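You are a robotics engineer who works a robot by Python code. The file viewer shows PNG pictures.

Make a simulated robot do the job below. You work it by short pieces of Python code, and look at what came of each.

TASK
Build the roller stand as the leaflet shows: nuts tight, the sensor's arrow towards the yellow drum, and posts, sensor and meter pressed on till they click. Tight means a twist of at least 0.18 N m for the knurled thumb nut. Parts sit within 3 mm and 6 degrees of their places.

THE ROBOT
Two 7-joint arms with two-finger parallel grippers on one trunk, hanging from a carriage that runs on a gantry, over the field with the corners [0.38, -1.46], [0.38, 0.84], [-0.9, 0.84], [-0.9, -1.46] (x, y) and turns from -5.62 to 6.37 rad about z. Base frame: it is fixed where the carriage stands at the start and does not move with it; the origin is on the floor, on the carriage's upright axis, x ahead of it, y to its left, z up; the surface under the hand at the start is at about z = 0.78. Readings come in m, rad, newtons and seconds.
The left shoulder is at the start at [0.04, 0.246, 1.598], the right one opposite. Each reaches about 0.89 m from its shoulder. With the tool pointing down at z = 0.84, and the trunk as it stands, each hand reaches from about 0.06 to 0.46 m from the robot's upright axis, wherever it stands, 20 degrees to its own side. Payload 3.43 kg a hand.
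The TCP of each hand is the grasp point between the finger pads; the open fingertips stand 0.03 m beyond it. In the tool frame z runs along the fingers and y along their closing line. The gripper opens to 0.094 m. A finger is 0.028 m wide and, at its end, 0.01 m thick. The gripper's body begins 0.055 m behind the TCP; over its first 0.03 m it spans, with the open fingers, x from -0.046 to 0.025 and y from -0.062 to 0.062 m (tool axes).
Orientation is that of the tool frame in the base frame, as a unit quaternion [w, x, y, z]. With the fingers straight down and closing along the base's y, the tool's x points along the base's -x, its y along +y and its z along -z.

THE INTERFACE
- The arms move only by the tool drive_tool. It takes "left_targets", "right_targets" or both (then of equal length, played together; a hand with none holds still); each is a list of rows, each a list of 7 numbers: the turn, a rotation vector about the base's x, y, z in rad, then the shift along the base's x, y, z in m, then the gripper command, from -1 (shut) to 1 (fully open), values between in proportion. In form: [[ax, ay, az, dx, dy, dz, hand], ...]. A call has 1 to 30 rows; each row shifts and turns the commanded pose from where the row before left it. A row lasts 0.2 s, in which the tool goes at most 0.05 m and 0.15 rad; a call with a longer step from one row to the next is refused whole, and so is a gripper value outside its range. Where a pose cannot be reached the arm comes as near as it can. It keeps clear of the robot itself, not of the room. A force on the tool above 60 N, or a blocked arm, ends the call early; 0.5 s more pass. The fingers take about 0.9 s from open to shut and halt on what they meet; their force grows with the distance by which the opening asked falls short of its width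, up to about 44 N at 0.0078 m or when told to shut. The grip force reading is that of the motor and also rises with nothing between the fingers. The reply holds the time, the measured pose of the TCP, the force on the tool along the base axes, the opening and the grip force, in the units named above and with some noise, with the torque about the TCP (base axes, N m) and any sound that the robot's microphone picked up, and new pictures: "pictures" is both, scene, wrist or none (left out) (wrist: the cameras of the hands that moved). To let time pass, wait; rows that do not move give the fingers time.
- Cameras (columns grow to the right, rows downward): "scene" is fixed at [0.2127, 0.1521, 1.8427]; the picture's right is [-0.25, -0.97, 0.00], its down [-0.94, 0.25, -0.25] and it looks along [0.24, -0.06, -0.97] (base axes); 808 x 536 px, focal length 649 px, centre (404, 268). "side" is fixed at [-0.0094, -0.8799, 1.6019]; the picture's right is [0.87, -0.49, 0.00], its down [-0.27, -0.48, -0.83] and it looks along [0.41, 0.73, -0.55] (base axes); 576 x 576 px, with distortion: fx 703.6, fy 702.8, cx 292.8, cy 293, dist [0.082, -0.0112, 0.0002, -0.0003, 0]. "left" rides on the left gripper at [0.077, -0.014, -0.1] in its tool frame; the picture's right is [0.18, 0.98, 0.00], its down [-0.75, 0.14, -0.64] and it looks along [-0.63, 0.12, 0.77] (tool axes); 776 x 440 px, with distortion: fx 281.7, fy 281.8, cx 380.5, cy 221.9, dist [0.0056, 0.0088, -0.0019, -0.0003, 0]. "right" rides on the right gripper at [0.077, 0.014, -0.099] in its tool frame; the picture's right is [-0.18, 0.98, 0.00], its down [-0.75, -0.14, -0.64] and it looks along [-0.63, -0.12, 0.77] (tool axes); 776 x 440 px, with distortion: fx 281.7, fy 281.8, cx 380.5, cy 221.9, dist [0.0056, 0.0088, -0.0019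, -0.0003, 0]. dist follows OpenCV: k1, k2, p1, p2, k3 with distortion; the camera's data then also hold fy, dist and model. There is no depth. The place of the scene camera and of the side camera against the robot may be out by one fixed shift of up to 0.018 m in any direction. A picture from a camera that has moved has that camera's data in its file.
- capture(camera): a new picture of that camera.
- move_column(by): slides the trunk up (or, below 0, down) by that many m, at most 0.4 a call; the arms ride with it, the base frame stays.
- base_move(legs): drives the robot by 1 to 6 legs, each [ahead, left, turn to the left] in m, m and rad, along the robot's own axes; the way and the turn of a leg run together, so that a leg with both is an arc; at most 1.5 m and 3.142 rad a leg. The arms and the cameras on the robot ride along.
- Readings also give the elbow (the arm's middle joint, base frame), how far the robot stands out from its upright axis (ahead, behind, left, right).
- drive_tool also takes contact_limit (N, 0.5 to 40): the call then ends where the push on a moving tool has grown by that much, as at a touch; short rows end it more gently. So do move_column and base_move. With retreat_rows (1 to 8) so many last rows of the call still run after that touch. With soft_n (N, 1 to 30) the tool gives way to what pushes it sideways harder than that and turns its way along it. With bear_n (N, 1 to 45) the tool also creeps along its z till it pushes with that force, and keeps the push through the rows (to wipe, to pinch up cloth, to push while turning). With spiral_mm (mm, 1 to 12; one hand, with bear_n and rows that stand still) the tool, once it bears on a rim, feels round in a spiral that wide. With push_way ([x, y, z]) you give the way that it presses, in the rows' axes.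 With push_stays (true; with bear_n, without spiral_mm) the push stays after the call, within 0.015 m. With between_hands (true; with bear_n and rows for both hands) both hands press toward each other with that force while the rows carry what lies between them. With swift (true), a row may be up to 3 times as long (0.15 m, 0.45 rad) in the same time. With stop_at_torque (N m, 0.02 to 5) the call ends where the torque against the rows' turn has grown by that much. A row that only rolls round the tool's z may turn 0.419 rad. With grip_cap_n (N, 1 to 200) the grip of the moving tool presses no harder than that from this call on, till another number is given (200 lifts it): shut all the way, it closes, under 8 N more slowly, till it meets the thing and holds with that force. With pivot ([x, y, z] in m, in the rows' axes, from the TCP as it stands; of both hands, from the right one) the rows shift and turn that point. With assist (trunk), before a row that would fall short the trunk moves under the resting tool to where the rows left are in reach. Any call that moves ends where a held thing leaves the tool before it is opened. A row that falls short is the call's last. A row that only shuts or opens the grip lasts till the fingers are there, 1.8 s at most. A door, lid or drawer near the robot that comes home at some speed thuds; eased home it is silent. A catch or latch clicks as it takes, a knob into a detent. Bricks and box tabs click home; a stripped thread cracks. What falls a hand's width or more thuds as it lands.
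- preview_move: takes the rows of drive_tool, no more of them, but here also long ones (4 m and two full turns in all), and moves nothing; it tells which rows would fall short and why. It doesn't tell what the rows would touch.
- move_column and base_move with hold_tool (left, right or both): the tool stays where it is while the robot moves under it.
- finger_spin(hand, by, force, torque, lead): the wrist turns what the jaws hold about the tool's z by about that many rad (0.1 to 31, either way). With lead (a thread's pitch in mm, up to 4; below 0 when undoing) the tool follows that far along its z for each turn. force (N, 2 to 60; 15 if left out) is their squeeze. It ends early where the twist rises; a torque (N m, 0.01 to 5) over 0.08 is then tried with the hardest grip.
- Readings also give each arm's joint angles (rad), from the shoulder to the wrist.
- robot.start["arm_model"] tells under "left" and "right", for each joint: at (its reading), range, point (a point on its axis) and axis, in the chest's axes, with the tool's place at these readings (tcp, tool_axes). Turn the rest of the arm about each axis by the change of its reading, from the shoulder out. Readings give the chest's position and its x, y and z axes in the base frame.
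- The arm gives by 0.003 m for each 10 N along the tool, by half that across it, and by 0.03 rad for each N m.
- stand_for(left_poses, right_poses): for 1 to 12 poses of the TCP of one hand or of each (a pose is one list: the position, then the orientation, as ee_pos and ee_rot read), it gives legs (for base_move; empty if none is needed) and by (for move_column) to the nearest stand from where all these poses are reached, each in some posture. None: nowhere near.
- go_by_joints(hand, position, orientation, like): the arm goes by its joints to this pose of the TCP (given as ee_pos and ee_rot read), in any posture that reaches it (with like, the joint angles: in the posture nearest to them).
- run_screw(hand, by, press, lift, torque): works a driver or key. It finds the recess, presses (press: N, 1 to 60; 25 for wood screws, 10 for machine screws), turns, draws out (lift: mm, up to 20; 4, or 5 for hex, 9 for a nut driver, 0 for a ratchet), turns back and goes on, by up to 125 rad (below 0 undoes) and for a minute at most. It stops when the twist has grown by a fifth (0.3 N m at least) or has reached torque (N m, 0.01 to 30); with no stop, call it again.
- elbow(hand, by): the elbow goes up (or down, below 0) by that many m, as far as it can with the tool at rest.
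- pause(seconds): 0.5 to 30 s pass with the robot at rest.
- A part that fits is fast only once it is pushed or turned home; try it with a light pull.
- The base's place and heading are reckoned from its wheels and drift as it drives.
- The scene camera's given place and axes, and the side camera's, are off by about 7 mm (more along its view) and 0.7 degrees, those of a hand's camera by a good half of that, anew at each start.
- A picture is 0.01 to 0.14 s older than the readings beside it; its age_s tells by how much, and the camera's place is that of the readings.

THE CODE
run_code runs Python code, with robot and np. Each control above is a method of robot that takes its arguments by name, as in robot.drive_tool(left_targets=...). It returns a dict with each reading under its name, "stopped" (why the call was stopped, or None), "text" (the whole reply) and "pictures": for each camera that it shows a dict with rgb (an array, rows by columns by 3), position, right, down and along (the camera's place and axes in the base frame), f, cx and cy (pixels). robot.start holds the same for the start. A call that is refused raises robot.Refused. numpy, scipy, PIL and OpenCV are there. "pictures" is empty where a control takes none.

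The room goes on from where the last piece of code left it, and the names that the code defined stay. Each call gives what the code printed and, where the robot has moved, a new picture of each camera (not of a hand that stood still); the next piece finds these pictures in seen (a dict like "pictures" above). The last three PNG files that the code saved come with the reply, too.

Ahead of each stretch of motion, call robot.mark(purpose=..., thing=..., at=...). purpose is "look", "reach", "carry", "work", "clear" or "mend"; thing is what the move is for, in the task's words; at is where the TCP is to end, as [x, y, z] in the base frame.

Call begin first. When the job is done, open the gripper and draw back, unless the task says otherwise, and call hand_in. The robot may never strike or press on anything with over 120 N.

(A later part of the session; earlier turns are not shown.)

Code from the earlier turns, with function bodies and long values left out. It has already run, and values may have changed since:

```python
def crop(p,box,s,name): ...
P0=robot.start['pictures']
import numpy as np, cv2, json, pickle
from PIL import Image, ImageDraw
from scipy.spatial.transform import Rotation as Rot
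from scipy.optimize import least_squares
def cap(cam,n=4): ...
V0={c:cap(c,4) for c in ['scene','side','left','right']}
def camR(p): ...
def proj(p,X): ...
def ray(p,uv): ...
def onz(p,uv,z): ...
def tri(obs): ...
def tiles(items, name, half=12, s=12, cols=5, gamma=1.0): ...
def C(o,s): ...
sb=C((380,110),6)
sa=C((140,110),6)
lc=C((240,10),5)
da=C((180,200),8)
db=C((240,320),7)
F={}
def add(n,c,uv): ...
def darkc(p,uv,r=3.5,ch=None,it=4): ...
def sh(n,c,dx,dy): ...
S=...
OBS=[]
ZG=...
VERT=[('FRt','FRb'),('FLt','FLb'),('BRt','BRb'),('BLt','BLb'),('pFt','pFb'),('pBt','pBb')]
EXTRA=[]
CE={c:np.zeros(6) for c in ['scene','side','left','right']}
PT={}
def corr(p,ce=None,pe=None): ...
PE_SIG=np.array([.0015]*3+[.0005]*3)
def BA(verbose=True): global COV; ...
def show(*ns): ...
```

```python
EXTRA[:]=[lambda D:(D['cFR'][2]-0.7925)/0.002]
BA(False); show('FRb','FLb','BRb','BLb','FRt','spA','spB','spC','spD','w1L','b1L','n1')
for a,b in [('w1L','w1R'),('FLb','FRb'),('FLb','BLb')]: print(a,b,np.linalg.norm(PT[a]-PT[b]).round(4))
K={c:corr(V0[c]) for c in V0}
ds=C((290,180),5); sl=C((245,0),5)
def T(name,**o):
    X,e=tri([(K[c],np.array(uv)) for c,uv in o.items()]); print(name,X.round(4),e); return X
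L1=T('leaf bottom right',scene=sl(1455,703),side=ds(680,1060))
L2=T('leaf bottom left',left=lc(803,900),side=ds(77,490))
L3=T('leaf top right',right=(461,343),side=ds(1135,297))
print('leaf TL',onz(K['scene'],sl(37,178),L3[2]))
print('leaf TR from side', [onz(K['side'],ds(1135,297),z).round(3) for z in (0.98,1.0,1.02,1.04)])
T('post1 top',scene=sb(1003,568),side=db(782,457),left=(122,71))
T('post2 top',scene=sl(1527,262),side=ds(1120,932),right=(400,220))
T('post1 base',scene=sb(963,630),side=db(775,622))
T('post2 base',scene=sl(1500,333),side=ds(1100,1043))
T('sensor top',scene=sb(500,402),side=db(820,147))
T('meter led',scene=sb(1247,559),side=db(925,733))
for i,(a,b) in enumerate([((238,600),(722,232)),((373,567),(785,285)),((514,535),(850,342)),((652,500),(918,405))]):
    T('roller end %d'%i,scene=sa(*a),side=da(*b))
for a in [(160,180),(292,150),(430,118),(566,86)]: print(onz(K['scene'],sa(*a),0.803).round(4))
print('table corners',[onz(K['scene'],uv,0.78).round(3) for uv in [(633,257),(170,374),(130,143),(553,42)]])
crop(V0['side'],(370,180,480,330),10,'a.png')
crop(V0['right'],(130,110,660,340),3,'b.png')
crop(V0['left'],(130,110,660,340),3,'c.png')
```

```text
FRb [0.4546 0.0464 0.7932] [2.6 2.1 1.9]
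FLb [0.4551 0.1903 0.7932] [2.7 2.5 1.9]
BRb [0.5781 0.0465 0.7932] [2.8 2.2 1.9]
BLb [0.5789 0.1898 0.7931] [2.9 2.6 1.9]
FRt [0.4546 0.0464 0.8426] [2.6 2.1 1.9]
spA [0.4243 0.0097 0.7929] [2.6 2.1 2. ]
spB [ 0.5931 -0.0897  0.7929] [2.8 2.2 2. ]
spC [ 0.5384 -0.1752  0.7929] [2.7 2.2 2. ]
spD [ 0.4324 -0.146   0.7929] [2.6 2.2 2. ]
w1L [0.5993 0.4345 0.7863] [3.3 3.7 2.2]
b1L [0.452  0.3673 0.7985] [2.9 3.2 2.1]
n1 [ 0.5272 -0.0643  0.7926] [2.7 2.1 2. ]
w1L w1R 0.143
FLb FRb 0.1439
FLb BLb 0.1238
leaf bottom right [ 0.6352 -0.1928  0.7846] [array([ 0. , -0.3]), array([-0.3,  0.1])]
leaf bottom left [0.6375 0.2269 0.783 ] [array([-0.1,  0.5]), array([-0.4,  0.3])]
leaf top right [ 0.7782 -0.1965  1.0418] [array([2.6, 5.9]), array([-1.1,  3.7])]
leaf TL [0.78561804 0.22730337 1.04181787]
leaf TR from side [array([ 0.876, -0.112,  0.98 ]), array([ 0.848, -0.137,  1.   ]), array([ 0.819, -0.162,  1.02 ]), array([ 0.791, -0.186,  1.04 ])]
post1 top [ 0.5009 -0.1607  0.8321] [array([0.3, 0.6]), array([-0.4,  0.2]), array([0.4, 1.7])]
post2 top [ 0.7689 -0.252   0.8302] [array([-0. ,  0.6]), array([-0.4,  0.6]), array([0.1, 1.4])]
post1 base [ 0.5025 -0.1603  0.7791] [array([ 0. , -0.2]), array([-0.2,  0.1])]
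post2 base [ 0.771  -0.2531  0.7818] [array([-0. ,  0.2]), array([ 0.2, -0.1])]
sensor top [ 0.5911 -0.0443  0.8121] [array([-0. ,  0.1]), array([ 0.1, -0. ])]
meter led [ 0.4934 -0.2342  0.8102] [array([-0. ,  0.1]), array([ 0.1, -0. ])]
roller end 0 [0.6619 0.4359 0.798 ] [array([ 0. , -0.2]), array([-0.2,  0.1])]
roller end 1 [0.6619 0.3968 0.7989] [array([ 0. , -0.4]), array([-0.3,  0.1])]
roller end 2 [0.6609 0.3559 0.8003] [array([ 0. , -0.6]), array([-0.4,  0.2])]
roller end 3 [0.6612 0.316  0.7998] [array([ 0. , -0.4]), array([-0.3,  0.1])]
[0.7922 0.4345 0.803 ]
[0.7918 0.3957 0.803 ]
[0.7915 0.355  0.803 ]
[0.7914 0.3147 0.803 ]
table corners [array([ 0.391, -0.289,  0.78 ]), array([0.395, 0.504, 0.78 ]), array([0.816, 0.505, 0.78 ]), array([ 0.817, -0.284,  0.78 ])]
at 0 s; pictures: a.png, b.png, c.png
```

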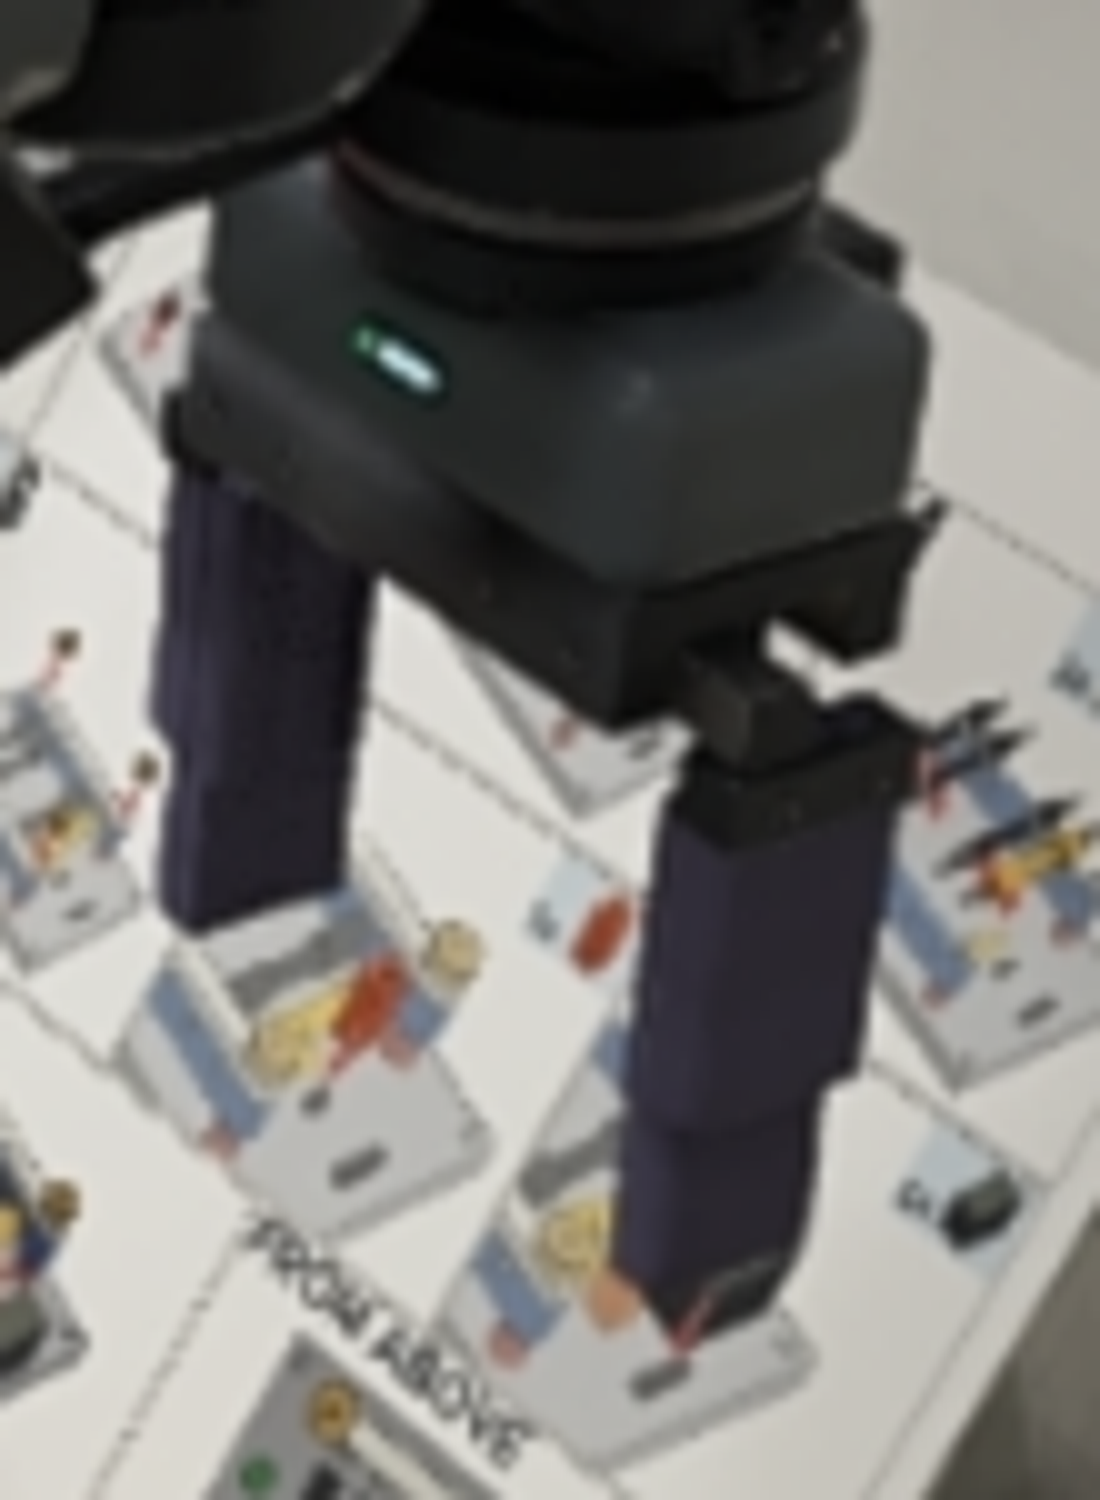

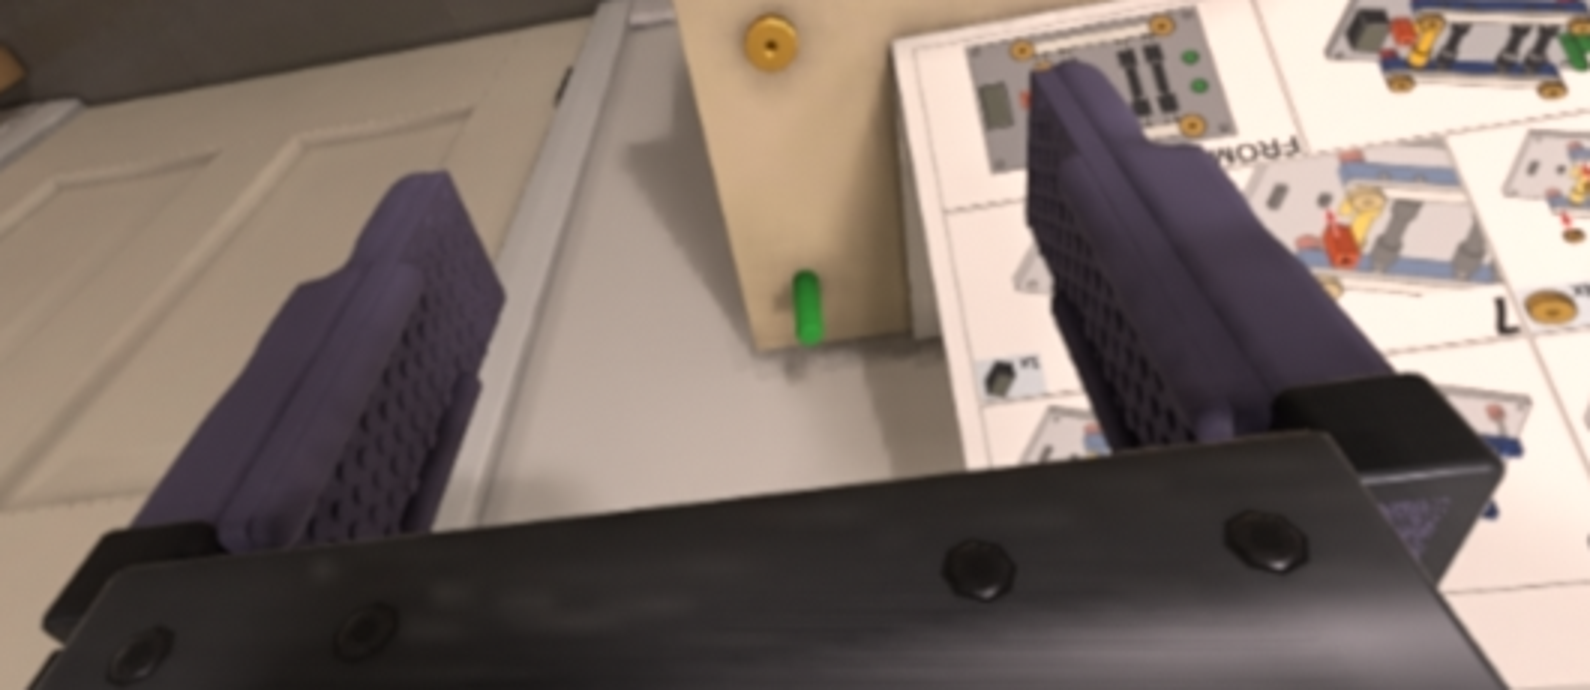

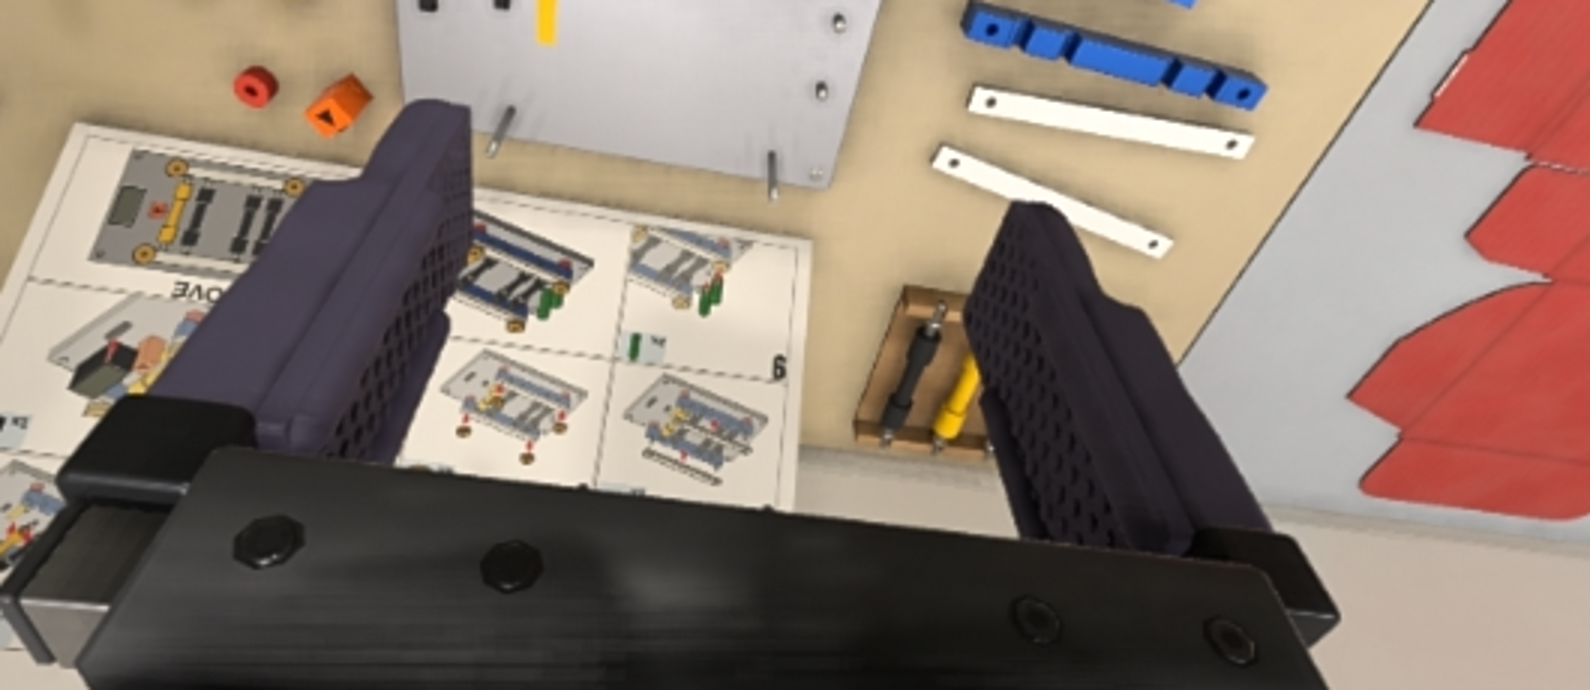

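```python
AM=robot.start['arm_model']
def fk(h,q):
    m=AM[h]; R=np.eye(3); t=np.zeros(3); pts=[]
    for a,p,ax,qq in zip(m['at'],m['point'],m['axis'],q):
        p=np.array(p); ax=np.array(ax)/np.linalg.norm(ax); Rj=Rot.from_rotvec(ax*(qq-a)).as_matrix()
        pts.append(R@p+t)
        t=t+R@(p-Rj@p); R=R@Rj
    return R@np.array(m['tcp'])+t, R@np.array(m['tool_axes']).T, pts
R0=np.diag([-1.,1,-1])
def Ryaw(a): return Rot.from_euler('z',a).as_matrix()@R0
def ik(h,chest,pos,R,q0=None):
    m=AM[h]; lo,hi=np.array(m['range']).T; q0=np.array(m['at'] if q0 is None else q0)
    def f(q):
        p,Rq,_=fk(h,q); return np.r_[(p+chest-pos)*100,Rot.from_matrix(Rq@R.T).as_rotvec()*30,((q-(lo+hi)/2)/(hi-lo)*2)**3*0.02,(q[:3]-np.array(m['at'][:3]))*0.003]
    s=least_squares(f,np.clip(q0,lo+.01,hi-.01),bounds=(lo,hi)); p,Rq,pts=fk(h,s.x)
    return s.x,np.linalg.norm(p+chest-pos),np.minimum(s.x-lo,hi-s.x).min(),pts[3]+chest
tasks=[('right',(0.424,0.01,0.812),0),('right',(0.432,-0.146,0.812),0),('right',(0.455,0.19,0.9),0),('right',(0.579,0.19,0.9),0),('right',(0.579,0.19,0.82),0),('right',(0.77,-0.253,0.835),0),('right',(0.77,-0.253,0.90),0),('right',(0.515,0.035,0.83),1.57),('right',(0.515,0.035,0.83),-1.57),('right',(0.5,0.207,0.85),0),
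('left',(0.727,0.436,0.82),0),('left',(0.727,0.436,0.9),0),('left',(0.515,0.06,0.85),0),('left',(0.44,0.296,0.812),1.57),('left',(0.44,0.296,0.812),-1.57),('left',(0.455,0.118,0.9),-1.57),('left',(0.579,0.118,0.83),-1.57)]
for ch in [(0.15,0.09,1.32),(0.14,0.09,1.30)]:
    print(ch)
    for h,p,y in tasks:
        q,e,mg,el=ik(h,np.array(ch),np.array(p),Ryaw(y)); print(' ',h,p,y,q.round(2),round(e,4),round(mg,2),el.round(2))
def quat(R): q=Rot.from_matrix(R).as_quat(); return [q[3],*q[:3]]
print(robot.stand_for(left_poses=[list(p)+quat(Ryaw(y)) for h,p,y in tasks if h=='left'][:7],right_poses=[list(p)+quat(Ryaw(y)) for h,p,y in tasks if h=='right'][:7]))
```

```text
(0.15, 0.09, 1.32)
  right (0.424, 0.01, 0.812) 0 [-0.19  0.25 -0.75  2.    0.4  -1.7   0.38] 0.0 0.3 [ 0.15 -0.22  0.99]
  right (0.432, -0.146, 0.812) 0 [-0.39  0.2  -0.28  2.09  0.66 -1.68 -0.33] 0.0 0.33 [ 0.09 -0.21  1.  ]
  right (0.455, 0.19, 0.9) 0 [ 0.18 -0.09 -1.03  1.76  0.3  -1.94  0.75] 0.0 0.07 [ 0.26 -0.1   0.99]
  right (0.579, 0.19, 0.9) 0 [ 0.37 -0.24 -0.81  1.41  0.4  -1.85  0.45] 0.0 0.15 [ 0.33 -0.05  1.03]
  right (0.579, 0.19, 0.82) 0 [ 0.3  -0.26 -0.66  1.24 -0.12 -1.63  0.83] 0.0 0.15 [ 0.31 -0.05  1.02]
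  right (0.77, -0.253, 0.835) 0 [ 0.75  0.23  0.06  0.69 -0.85 -1.4   0.64] 0.0 0.61 [ 0.44 -0.24  1.1 ]
  right (0.77, -0.253, 0.9) 0 [ 0.66  0.1   0.01  1.03  0.55 -1.72 -0.61] 0.0 0.29 [ 0.42 -0.19  1.07]
  right (0.515, 0.035, 0.83) 1.57 [ 0.01  0.08 -0.65  1.8   0.34 -1.77 -1.25] 0.0 0.23 [ 0.22 -0.16  0.98]
  right (0.515, 0.035, 0.83) -1.57 [ 0.05  0.1  -0.73  1.79  0.55 -1.79  1.76] 0.0 0.22 [ 0.23 -0.17  0.98]
  right (0.5, 0.207, 0.85) 0 [ 0.2  -0.18 -0.94  1.5   0.3  -1.77  0.65] 0.0 0.22 [ 0.27 -0.07  1.  ]
  left (0.727, 0.436, 0.82) 0 [ 0.51  0.06  0.1   1.06  0.51 -1.57 -0.63] 0.0 0.43 [0.38 0.36 1.04]
  left (0.727, 0.436, 0.9) 0 [ 0.49  0.12  0.06  1.3   0.33 -1.81 -0.43] 0.0 0.2 [0.38 0.38 1.04]
  left (0.515, 0.06, 0.85) 0 [ 0.14 -0.03 -0.83  1.68  0.36 -1.81  0.48] 0.0 0.19 [0.26 0.3  0.99]
  left (0.44, 0.296, 0.812) 1.57 [-0.34  0.23 -0.39  2.07  0.65 -1.69  1.37] 0.0 0.32 [0.11 0.4  1.  ]
  left (0.44, 0.296, 0.812) -1.57 [-0.37  0.19 -0.33  2.08  0.5  -1.68 -1.69] 0.0 0.33 [0.1  0.39 1.  ]
  left (0.455, 0.118, 0.9) -1.57 [ 0.    0.14 -0.81  2.06  0.26 -1.97 -1.  ] 0.0 0.04 [0.21 0.36 0.98]
  left (0.579, 0.118, 0.83) -1.57 [ 0.17 -0.05 -0.61  1.57  0.35 -1.74 -1.3 ] 0.0 0.26 [0.27 0.3  0.99]
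(0.14, 0.09, 1.3)
  right (0.424, 0.01, 0.812) 0 [-0.16  0.24 -0.74  2.03  0.37 -1.76  0.4 ] 0.0 0.24 [ 0.15 -0.22  0.97]
  right (0.432, -0.146, 0.812) 0 [-0.36  0.22 -0.28  2.13  0.62 -1.75 -0.26] 0.0 0.26 [ 0.09 -0.22  0.98]
  right (0.455, 0.19, 0.9) 0 [ 0.21 -0.11 -1.01  1.77  0.31 -1.99  0.73] 0.0 0.02 [ 0.27 -0.09  0.98]
  right (0.579, 0.19, 0.9) 0 [ 0.41 -0.25 -0.81  1.41  0.43 -1.9   0.42] 0.0 0.11 [ 0.33 -0.05  1.01]
  right (0.579, 0.19, 0.82) 0 [ 0.32 -0.27 -0.68  1.26  0.06 -1.68  0.67] 0.0 0.13 [ 0.31 -0.05  1.  ]
  right (0.77, -0.253, 0.835) 0 [ 0.79  0.22  0.08  0.68 -0.86 -1.44  0.64] 0.0 0.57 [ 0.44 -0.23  1.09]
  right (0.77, -0.253, 0.9) 0 [ 0.7   0.11 -0.01  1.02  0.51 -1.75 -0.57] 0.0 0.26 [ 0.42 -0.19  1.06]
  right (0.515, 0.035, 0.83) 1.57 [ 0.05  0.07 -0.65  1.82  0.34 -1.83 -1.25] 0.0 0.18 [ 0.22 -0.16  0.96]
  right (0.515, 0.035, 0.83) -1.57 [ 0.08  0.1  -0.72  1.81  0.51 -1.84  1.79] 0.0 0.17 [ 0.23 -0.17  0.96]
  right (0.5, 0.207, 0.85) 0 [ 0.24 -0.19 -0.94  1.51  0.34 -1.82  0.62] 0.0 0.19 [ 0.28 -0.07  0.99]
  left (0.727, 0.436, 0.82) 0 [ 0.55  0.07  0.07  1.06  0.56 -1.61 -0.65] 0.0 0.39 [0.38 0.36 1.03]
  left (0.727, 0.436, 0.9) 0 [ 0.53  0.12  0.06  1.29  0.29 -1.84 -0.39] 0.0 0.16 [0.38 0.38 1.03]
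  left (0.515, 0.06, 0.85) 0 [ 0.17 -0.03 -0.82  1.7   0.36 -1.86  0.47] 0.0 0.14 [0.26 0.3  0.97]
  left (0.44, 0.296, 0.812) 1.57 [-0.31  0.25 -0.39  2.1   0.6  -1.76  1.42] 0.0 0.25 [0.11 0.41 0.98]
  left (0.44, 0.296, 0.812) -1.57 [-0.33  0.21 -0.33  2.11  0.48 -1.75 -1.66] 0.0 0.26 [0.1  0.4  0.97]
  left (0.455, 0.118, 0.9) -1.57 [-0.05  0.04 -0.67  2.08  0.   -2.01 -0.9 ] 0.0025 0.0 [0.19 0.33 0.96]
  left (0.579, 0.118, 0.83) -1.57 [ 0.21 -0.05 -0.62  1.58  0.37 -1.79 -1.32] 0.0 0.21 [0.27 0.3  0.98]
{'stopped': None, 'text': 'legs: [[0.3, 0.15, 0.0]]\nby: -0.2', 'legs': [[0.3, 0.15, 0.0]], 'by': -0.2, 'pictures': {}}
at 0 s; pictures: scene, side
```

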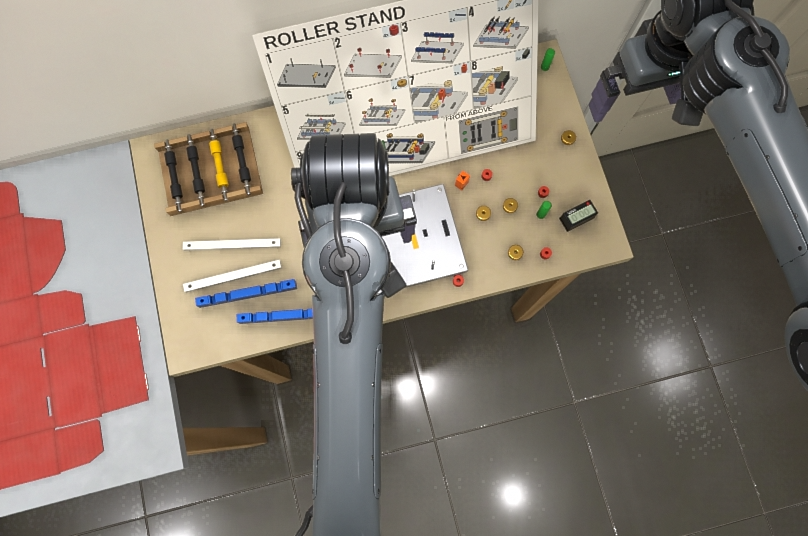

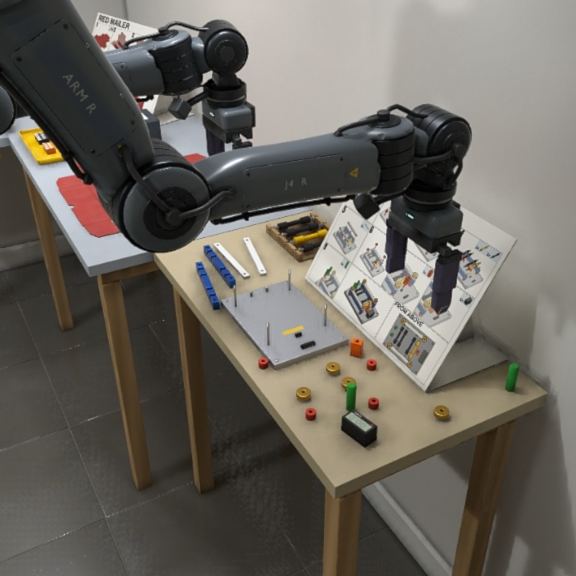

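```python
ch=(0.13,0.10,1.35)
for h,p,y in tasks+[('left',(0.49,0.354,0.93),-1.63),('right',(0.432,-0.146,0.89),0)]:
    q,e,mg,el=ik(h,np.array(ch),np.array(p),Ryaw(y)); print(' ',h,p,y,q.round(2),round(e,4),round(mg,2),el.round(2))
from scipy.spatial.transform import Slerp
LAST=dict(robot.start); LOG=[]
def q2R(q): return Rot.from_quat([q[1],q[2],q[3],q[0]]).as_matrix()
def pose(h): return np.array(LAST[h+'_ee_pos'],float), q2R(LAST[h+'_ee_rot'])
GR={'left':1.0,'right':1.0}
def g(w): return float(np.clip(2*w/0.094-1,-1,1))
def yawof(R): return float(np.arctan2(-R[0,1],R[1,1]))
def tiltof(R): return Rot.from_matrix(R@Ryaw(yawof(R)).T).as_rotvec()[:2]
def keep(r,hs=('left','right'),quiet=False):
    LAST.update({k:v for k,v in r.items() if k not in('pictures',)}); LOG.append({k:v for k,v in r.items() if k!='pictures'})
    if not quiet:
        for h in hs:
            p,R=pose(h); print(h,'t=%.1f'%r['clock'],p.round(4),'yaw %.2f'%np.degrees(yawof(R)),'tilt',np.degrees(tiltof(R)).round(2),'F',r[h+'_wrist_force'],'M',r[h+'_moment'],'w',r[h+'_width'],'gf',r[h+'_gripper_force'],'q',np.round(r[h+'_joint angles'],2))
        known=('clock','left_','right_','trunk travel','robot x','stands out','chest')
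        ex=[l for l in r['text'].split('\n') if not l.startswith(known) or 'mean' in l]
        print('  stopped:',r['stopped'],'|',ex,'chest',r.get('chest position'))
    return r
def mkpath(p0,R0_,wps,R1=None,vmax=0.04,wmax=0.12,n=None,rad=0.025,rot_span=(0,1)):
    # rounded polyline with eased timing; returns absolute poses
    P=[np.array(p0,float)]+[np.array(w,float) for w in wps]; pts=[P[0]]
    for i in range(1,len(P)-1):
        a,b,c=P[i-1],P[i],P[i+1]; la,lc_=np.linalg.norm(b-a),np.linalg.norm(c-b)
        if la<1e-6 or lc_<1e-6: continue
        ra,rc=min(rad,la*0.5),min(rad,lc_*0.5); s,e=b+(a-b)/la*ra,b+(c-b)/lc_*rc
        for t in np.linspace(0,1,9): pts.append((1-t)**2*s+2*t*(1-t)*b+t*t*e)
    pts.append(P[-1]); pts=np.array(pts); d=np.r_[0,np.cumsum(np.linalg.norm(np.diff(pts,axis=0),axis=1)+1e-9)]; L=d[-1]
    rv=np.zeros(3) if R1 is None else Rot.from_matrix(R1@R0_.T).as_rotvec(); ang=np.linalg.norm(rv)
    if n is None: n=int(max(2,np.ceil(1.35*L/vmax),np.ceil(1.35*ang/wmax/(rot_span[1]-rot_span[0]))))
    u=np.arange(1,n+1)/n; s=0.4*u+0.6*(0.5-0.5*np.cos(np.pi*u))
    pos=np.array([np.interp(s*L,d,pts[:,k]) for k in range(3)]).T
    sr=np.clip((s-rot_span[0])/(rot_span[1]-rot_span[0]),0,1)
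    return pos,np.diff(np.r_[0,sr])[:,None]*rv
def rows(h,wps,R1=None,grip=None,grip_at=0.0,hold=0,start=None,**k):
    p0,Rc=pose(h) if start is None else start
    pos,dr=mkpath(p0,Rc,wps,R1,**k); dp=np.diff(np.vstack([p0,pos]),axis=0); n=len(dp)
    gs=[GR[h] if (grip is None or i/n<grip_at) else grip for i in range(n)]
    out=[[*map(float,dr[i]),*map(float,dp[i]),float(gs[i])] for i in range(n)]
    out+=[[0,0,0,0,0,0,out[-1][6]]]*hold
    return out
def drive(left=None,right=None,quiet=False,**k):
    a={}
    if left and right:
        n=max(len(left),len(right))
        left=left+[[0]*6+[left[-1][6]]]*(n-len(left)); right=right+[[0]*6+[right[-1][6]]]*(n-len(right))
    if left: a['left_targets']=left
    if right: a['right_targets']=right
    r=robot.drive_tool(**a,**k)
    if left: GR['left']=left[-1][6]
    if right: GR['right']=right[-1][6]
    return keep(r,[h for h in('left','right') if h+'_targets' in a],quiet)
def mark(purpose,thing,at): robot.mark(purpose=purpose,thing=thing,at=[round(float(v),4) for v in at])
def look(h,tag='',n=3):
    p=cap(h,n); p['tag']=tag
    if h in('left','right'): p['tcp'],p['Rt']=pose(h); p['w']=LAST[h+'_width']
    PICS[tag]=p; return p
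PICS={}
show('b2L','b2R','spD')
yb2=-np.pi/2-np.arctan2(*(PT['b2L']-PT['b2R'])[:2]); mb2=(PT['b2L']+PT['b2R'])/2
rl=rows('left',[(mb2[0],mb2[1],1.17)],Ryaw(yb2),grip=g(0.028))
rr=rows('right',[(0.4324,-0.146,1.13)],Ryaw(0),grip=g(0.036),n=len(rl))
print(len(rl),robot.preview_move(left_targets=rl,right_targets=rr)['text'])
```

```text
right (0.424, 0.01, 0.812) 0 [-0.19  0.19 -0.67  1.89  0.45 -1.63  0.25] 0.0 0.38 [ 0.13 -0.19  1.02]
  right (0.432, -0.146, 0.812) 0 [-0.35  0.1  -0.2   1.96  0.67 -1.61 -0.45] 0.0 0.4 [ 0.08 -0.17  1.02]
  right (0.455, 0.19, 0.9) 0 [ 0.16 -0.09 -0.98  1.68  0.32 -1.86  0.67] 0.0 0.15 [ 0.24 -0.09  1.02]
  right (0.579, 0.19, 0.9) 0 [ 0.36 -0.26 -0.72  1.32  0.3  -1.76  0.46] 0.0 0.15 [ 0.3  -0.04  1.06]
  right (0.579, 0.19, 0.82) 0 [ 0.46 -0.24 -0.6   0.98 -0.78 -1.46  1.41] 0.0 0.16 [ 0.34 -0.05  1.07]
  right (0.77, -0.253, 0.835) 0 [ 0.81  0.17  0.07  0.51 -0.28 -1.32  0.09] 0.0 0.47 [ 0.43 -0.21  1.14]
  right (0.77, -0.253, 0.9) 0 [ 0.84  0.23  0.09  0.63 -0.84 -1.45  0.6 ] 0.0 0.56 [ 0.44 -0.23  1.15]
  right (0.515, 0.035, 0.83) 1.57 [ 0.01  0.03 -0.58  1.69  0.31 -1.69 -1.31] 0.0 0.32 [ 0.2  -0.14  1.01]
  right (0.515, 0.035, 0.83) -1.57 [ 0.05  0.05 -0.65  1.66  0.59 -1.69  1.64] 0.0 0.31 [ 0.21 -0.14  1.01]
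  right (0.5, 0.207, 0.85) 0 [ 0.19 -0.19 -0.84  1.41  0.15 -1.68  0.7 ] 0.0 0.21 [ 0.25 -0.06  1.03]
  left (0.727, 0.436, 0.82) 0 [ 0.67  0.24 -0.01  0.7  -0.82 -1.3   0.65] 0.0 0.64 [0.4  0.43 1.11]
  left (0.727, 0.436, 0.9) 0 [ 0.57  0.08  0.02  1.1   0.52 -1.69 -0.58] 0.0 0.32 [0.38 0.38 1.08]
  left (0.515, 0.06, 0.85) 0 [ 0.15 -0.09 -0.78  1.53  0.32 -1.71  0.46] 0.0 0.29 [0.24 0.29 1.02]
  left (0.44, 0.296, 0.812) 1.57 [-0.29  0.15 -0.37  1.93  0.64 -1.62  1.32] 0.0 0.39 [0.1  0.38 1.02]
  left (0.44, 0.296, 0.812) -1.57 [-0.32  0.11 -0.29  1.95  0.38 -1.61 -1.64] 0.0 0.4 [0.09 0.38 1.02]
  left (0.455, 0.118, 0.9) -1.57 [ 0.02  0.1  -0.8   1.93  0.29 -1.89 -1.05] 0.0 0.12 [0.2  0.36 1.01]
  left (0.579, 0.118, 0.83) -1.57 [ 0.2  -0.11 -0.51  1.41  0.06 -1.64 -1.11] 0.0 0.29 [0.26 0.29 1.03]
  left (0.49, 0.354, 0.93) -1.63 [-0.15  0.15 -0.13  2.13  0.33 -1.97 -1.79] 0.0 0.03 [0.15 0.39 1.01]
  right (0.432, -0.146, 0.89) 0 [-0.33  0.24 -0.24  2.18  0.56 -1.83 -0.23] 0.0 0.17 [ 0.09 -0.22  1.03]
b2L [0.4968 0.4272 0.7985] [3.1 3.5 2.1]
b2R [0.4882 0.2842 0.7985] [2.9 2.8 2.1]
spD [ 0.4324 -0.146   0.7929] [2.6 2.2 2. ]
19 left hand would fall short: row 4, 5, 6, 7, 8, 9, 10, 11, 12, 13, 14, 15, 16, 17, 18, 19 (row 4: the arm would meet the robot's body; short by 0.005 m and 0.035 rad; another posture of the arm reaches the last pose; with assist the robot looks for a place from which the rows are in reach)
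at 0 s; pictures: scene, side
```

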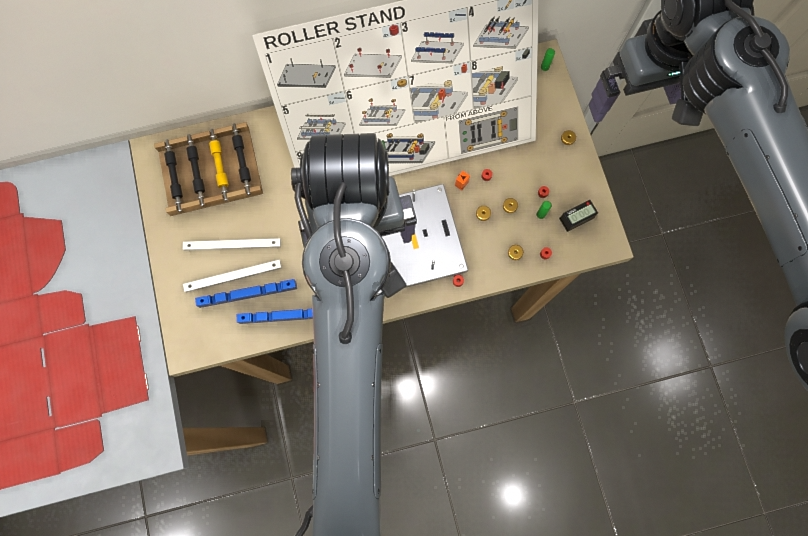

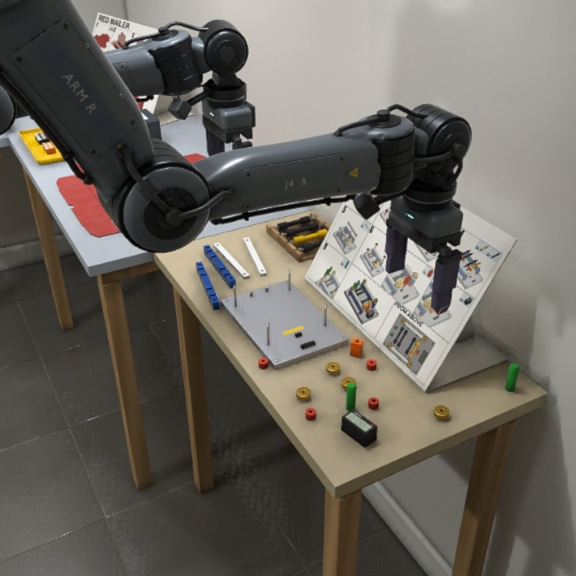

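```python
def pv(h,wps,R1=None,**k):
    r=rows(h,wps,R1,**k); t=robot.preview_move(**{h+'_targets':r})['text']; return t
pL,_=pose('left')
for dz in (0.0,-0.03,-0.06,-0.1):
  for y in (0,-1.63,1.51):
    print(dz,y,pv('left',[(mb2[0],mb2[1],1.1232+dz)],Ryaw(y))[:230])
for dz in (0.02,0.04,0.08): print('up',dz,pv('left',[pL+[0,0,dz]],n=8)[:200])
for y in (-1.63,1.5): print('turn',y,pv('left',[pL],Ryaw(y))[:200])
pR,_=pose('right')
for dz in (0.04,0.08,0.12,0.16): print('right up',dz,pv('right',[pR+[0,0,dz]],n=8)[:200])
```

```text
0.0 0 every row is in reach
0.0 -1.63 left hand would fall short: row 5, 6, 7, 8, 9, 10, 11, 12, 13, 14, 15, 16, 17, 18, 19 (row 5: the arm would meet the robot's body; short by 0.011 m and 0.087 rad; another posture of the arm reaches the last pose; with assist the r
0.0 1.51 every row is in reach
-0.03 0 every row is in reach
-0.03 -1.63 left hand would fall short: row 5, 6, 7, 8, 9, 10, 11, 12, 13, 14, 15, 16, 17, 18, 19 (row 5: the arm would meet the robot's body; short by 0.006 m and 0.052 rad; another posture of the arm reaches the last pose; with assist the r
-0.03 1.51 every row is in reach
-0.06 0 every row is in reach
-0.06 -1.63 left hand would fall short: row 6, 7, 8, 9, 10, 11, 12, 13, 14, 15, 16, 17, 18, 19 (row 6: the arm would meet the robot's body; short by 0.013 m and 0.105 rad; another posture of the arm reaches the last pose; with assist the robo
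-0.06 1.51 every row is in reach
-0.1 0 every row is in reach
-0.1 -1.63 every row is in reach
-0.1 1.51 every row is in reach
up 0.02 every row is in reach
up 0.04 every row is in reach
up 0.08 left hand would fall short: row 5, 6, 7, 8 (row 5: the arm would meet the robot's body; short by 0.006 m and 0.0 rad; another posture of the arm reaches the last pose; with assist the robot looks for 
turn -1.63 left hand would fall short: row 6, 7, 8, 9, 10, 11, 12, 13, 14, 15, 16, 17, 18 (row 6: the arm would meet the robot's body; short by 0.0 m and 0.105 rad; another posture of the arm reaches the last po
turn 1.5 every row is in reach
right up 0.04 every row is in reach
right up 0.08 every row is in reach
right up 0.12 right hand would fall short: row 6, 7, 8 (row 6: the arm would meet the robot's body; short by 0.008 m and 0.0 rad; another posture of the arm reaches the last pose; with assist the robot looks for a 
right up 0.16 every row is in reach
at 0 s; pictures: scene, side
```

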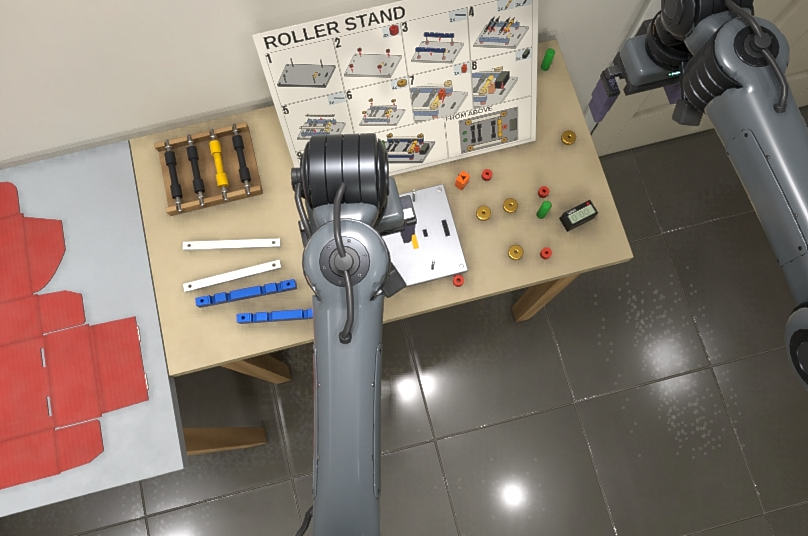

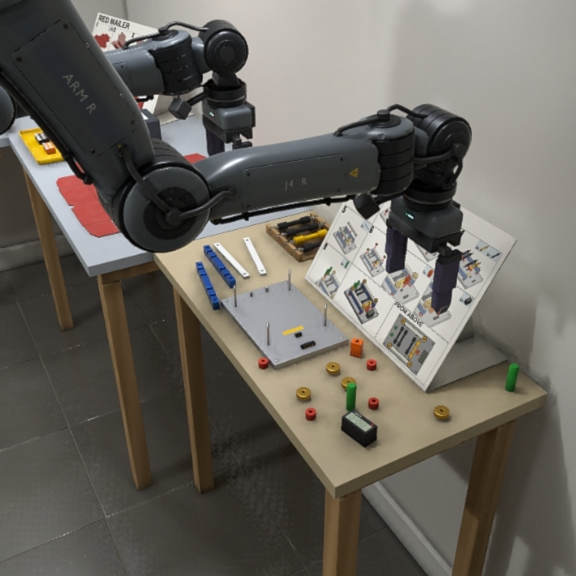

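```python
tl=(0.49,0.385,1.10); tr=(0.4324,-0.146,1.075)
rl=rows('left',[tl],Ryaw(0),grip=g(0.06))
rr=rows('right',[tr],Ryaw(0),grip=g(0.040),n=len(rl))
t=robot.preview_move(left_targets=rl,right_targets=rr)['text']; print(len(rl),t)
assert t.startswith('every')
mark('reach','red spacer',tr)
r=drive(rl,rr); print(r['text'])
for h in('left','right'):
    p=look(h,h[0]+'1'); print(h,p['position'],p['right'],p['down'],p['along'], p['Rt'].T@(p['position']-p['tcp']))
```

```text
9 every row is in reach
left t=2.3 [0.4905 0.3835 1.1   ] yaw -0.00 tilt [-0.11  0.  ] F [0.1, -0.2, 0.0] M [0.0, -0.04, 0.02] w 0.0601 gf 0.0 q [ 0.23  0.06  0.31  1.46 -0.08 -1.7  -0.24]
right t=2.3 [ 0.4313 -0.1461  1.0762] yaw 0.11 tilt [ 0.   -0.11] F [-0.2, 0.9, 0.9] M [0.01, -0.02, 0.03] w 0.0399 gf 0.1 q [ 0.03  0.   -0.27  1.64  0.07 -1.67  0.2 ]
  stopped: None | ["left joints allow a turn about the tool's z of: [3.84, -4.363]", "right joints allow a turn about the tool's z of: [3.84, -4.363]"] chest [0.0004, 0.0003, 1.5993]
clock: 2.3
left_ee_pos: [0.4905, 0.3835, 1.1]
left_ee_rot: [0.0, 0.0, 1.0, -0.001]
left_wrist_force: [0.1, -0.2, 0.0]
left_moment: [0.0, -0.04, 0.02]
left_width: 0.0601
left_gripper_force: 0.0
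left_joint angles: [0.227, 0.063, 0.312, 1.457, -0.084, -1.695, -0.236]
left_elbow: [0.1453, 0.2769, 1.2757]
right_ee_pos: [0.4313, -0.1461, 1.0762]
right_ee_rot: [0.001, -0.001, 1.0, 0.0]
right_wrist_force: [-0.2, 0.9, 0.9]
right_moment: [0.01, -0.02, 0.03]
right_width: 0.0399
right_gripper_force: 0.1
right_joint angles: [0.031, 0.0, -0.271, 1.641, 0.07, -1.67, 0.201]
right_elbow: [0.0811, -0.24, 1.2607]
left joints allow a turn about the tool's z of: [3.84, -4.363]
right joints allow a turn about the tool's z of: [3.84, -4.363]
trunk travel left (down, up): [-0.751, 0.03]
robot x, y, heading: [-0.0032, 0.0018, -0.0]
stands out: [0.538, 0.094, 0.432, 0.305]
chest position: [0.0004, 0.0003, 1.5993]
chest axes: [[1.0, 0.0, 0.0], [0.0, 1.0, -0.0001], [0.0, 0.0001, 1.0]]
left [0.414  0.369  1.1988] [-0.1841  0.9829 -0.0006] [0.7543 0.1416 0.6412] [ 0.6303  0.1176 -0.7674] [ 0.0765     -0.01469757 -0.0987708 ]
right [ 0.355  -0.1313  1.174 ] [ 0.1841  0.9829 -0.0005] [ 0.752  -0.1405  0.644 ] [ 0.6329 -0.1189 -0.765 ] [ 0.0760745   0.01495237 -0.09795237]
at 2 s; pictures: scene, right, left, side
```

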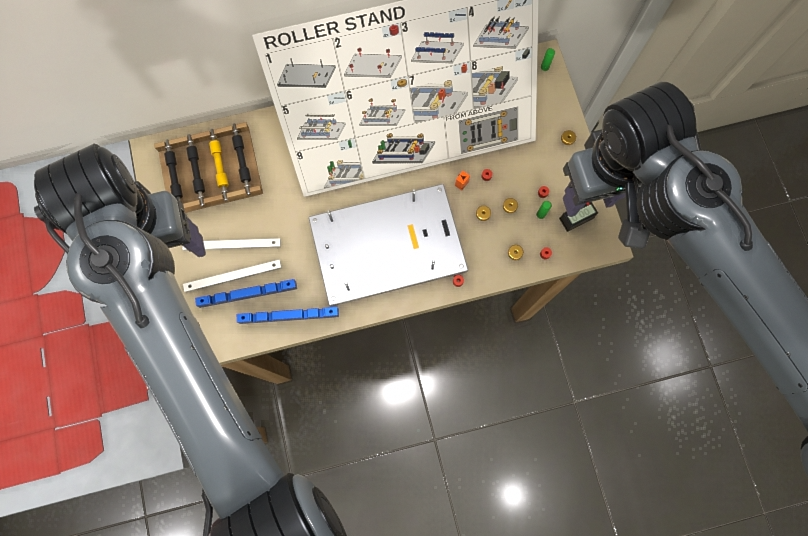

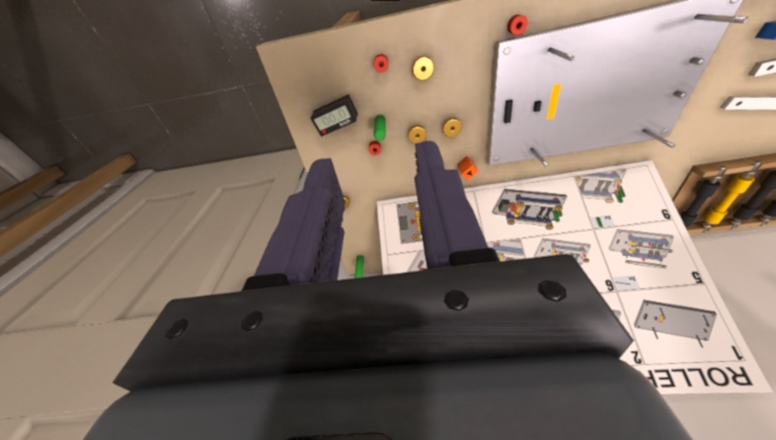

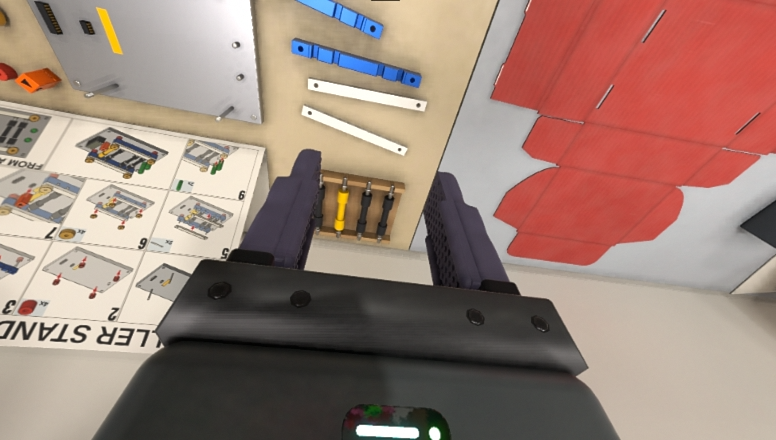

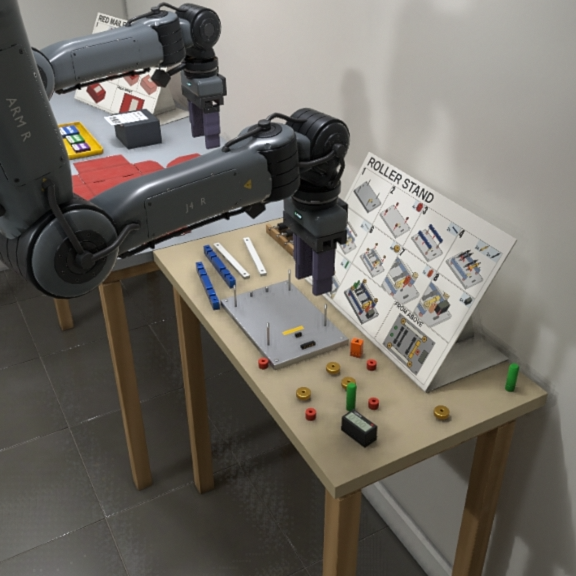

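```python
look('scene','sc1',4); look('side','sd1',4)
mark('reach','red spacer',(0.4324,-0.146,0.865))
r=keep(robot.base_move(legs=[[0.15,0.06,0.0]],hold_tool='both')); print(r['robot x, y, heading'],r['stands out'],r['left_elbow'],r['right_elbow'])
for h in('left','right'):
    p=look(h,h[0]+'2'); print(h,p['position'],p['right'],p['down'],p['along'], p['Rt'].T@(p['position']-p['tcp']))
```

```text
left t=6.2 [0.4903 0.3846 1.0987] yaw -0.00 tilt [0. 0.] F [0.5, 0.5, -0.1] M [0.0, 0.04, -0.02] w 0.0601 gf 0.0 q [-0.23 -0.08  0.28  1.98 -0.09 -1.73 -0.2 ]
right t=6.2 [ 0.4317 -0.1438  1.0759] yaw 0.11 tilt [ 0.   -0.11] F [-0.7, 0.7, 0.7] M [0.01, 0.01, -0.02] w 0.0399 gf 0.0 q [-0.44  0.08 -0.17  2.06  0.07 -1.62  0.12]
  stopped: None | [] chest [0.1496, 0.0615, 1.599]
[0.1491, 0.0586, 0.005] [0.387, 0.141, 0.372, 0.326] [0.1415, 0.2875, 1.2612] [0.0786, -0.2091, 1.2762]
left [0.4135 0.3698 1.1994] [-0.1844  0.9828  0.0002] [0.7527 0.1411 0.643 ] [ 0.632   0.1187 -0.7658] [ 0.0768 -0.0148 -0.1007]
right [ 0.3554 -0.1285  1.1745] [0.184  0.9829 0.001 ] [ 0.7533 -0.1416  0.6422] [ 0.6315 -0.1174 -0.7665] [ 0.0760719   0.01545237 -0.09875237]
at 6 s; pictures: scene, side
```

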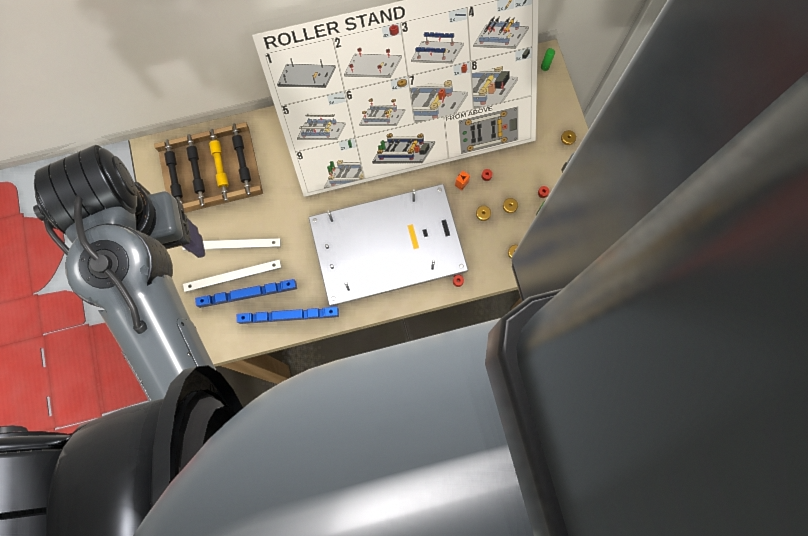

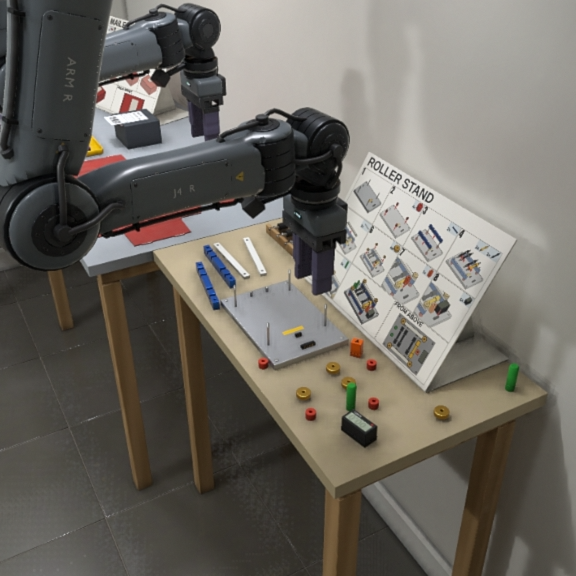

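```python
r=keep(robot.move_column(by=-0.21))
for h in('left','right'):
    p=look(h,h[0]+'3'); print(h,p['position'],p['right'],p['down'],p['along'], p['Rt'].T@(p['position']-p['tcp']))
Image.fromarray(PICS['r3']['rgb']).resize((1552,880),Image.BICUBIC).save('a.png')
Image.fromarray(PICS['l3']['rgb']).resize((1552,880),Image.BICUBIC).save('b.png')
```

```text
left t=8.9 [0.49   0.3839 0.8898] yaw -0.00 tilt [0. 0.] F [0.3, -0.1, 0.6] M [-0.02, -0.01, -0.04] w 0.0601 gf 0.1 q [-0.23 -0.08  0.27  1.98 -0.08 -1.74 -0.2 ]
right t=8.9 [ 0.4318 -0.1443  0.8679] yaw 0.11 tilt [ 0.   -0.11] F [0.2, -0.2, -0.4] M [-0.03, 0.0, -0.02] w 0.0399 gf 0.0 q [-0.44  0.08 -0.17  2.07  0.06 -1.62  0.13]
  stopped: None | [] chest [0.1503, 0.0613, 1.3877]
left [0.4134 0.3694 0.9891] [-0.1833  0.983  -0.0008] [0.7548 0.1413 0.6406] [ 0.6298  0.1168 -0.7679] [ 0.0766 -0.0145 -0.0993]
right [ 0.3542 -0.1295  0.9656] [ 0.1847  0.9828 -0.0006] [ 0.7532 -0.1412  0.6423] [ 0.6312 -0.1191 -0.7664] [ 0.07737469  0.01495497 -0.09785497]
at 9 s; pictures: scene, right, left, side, a.png, b.png
```

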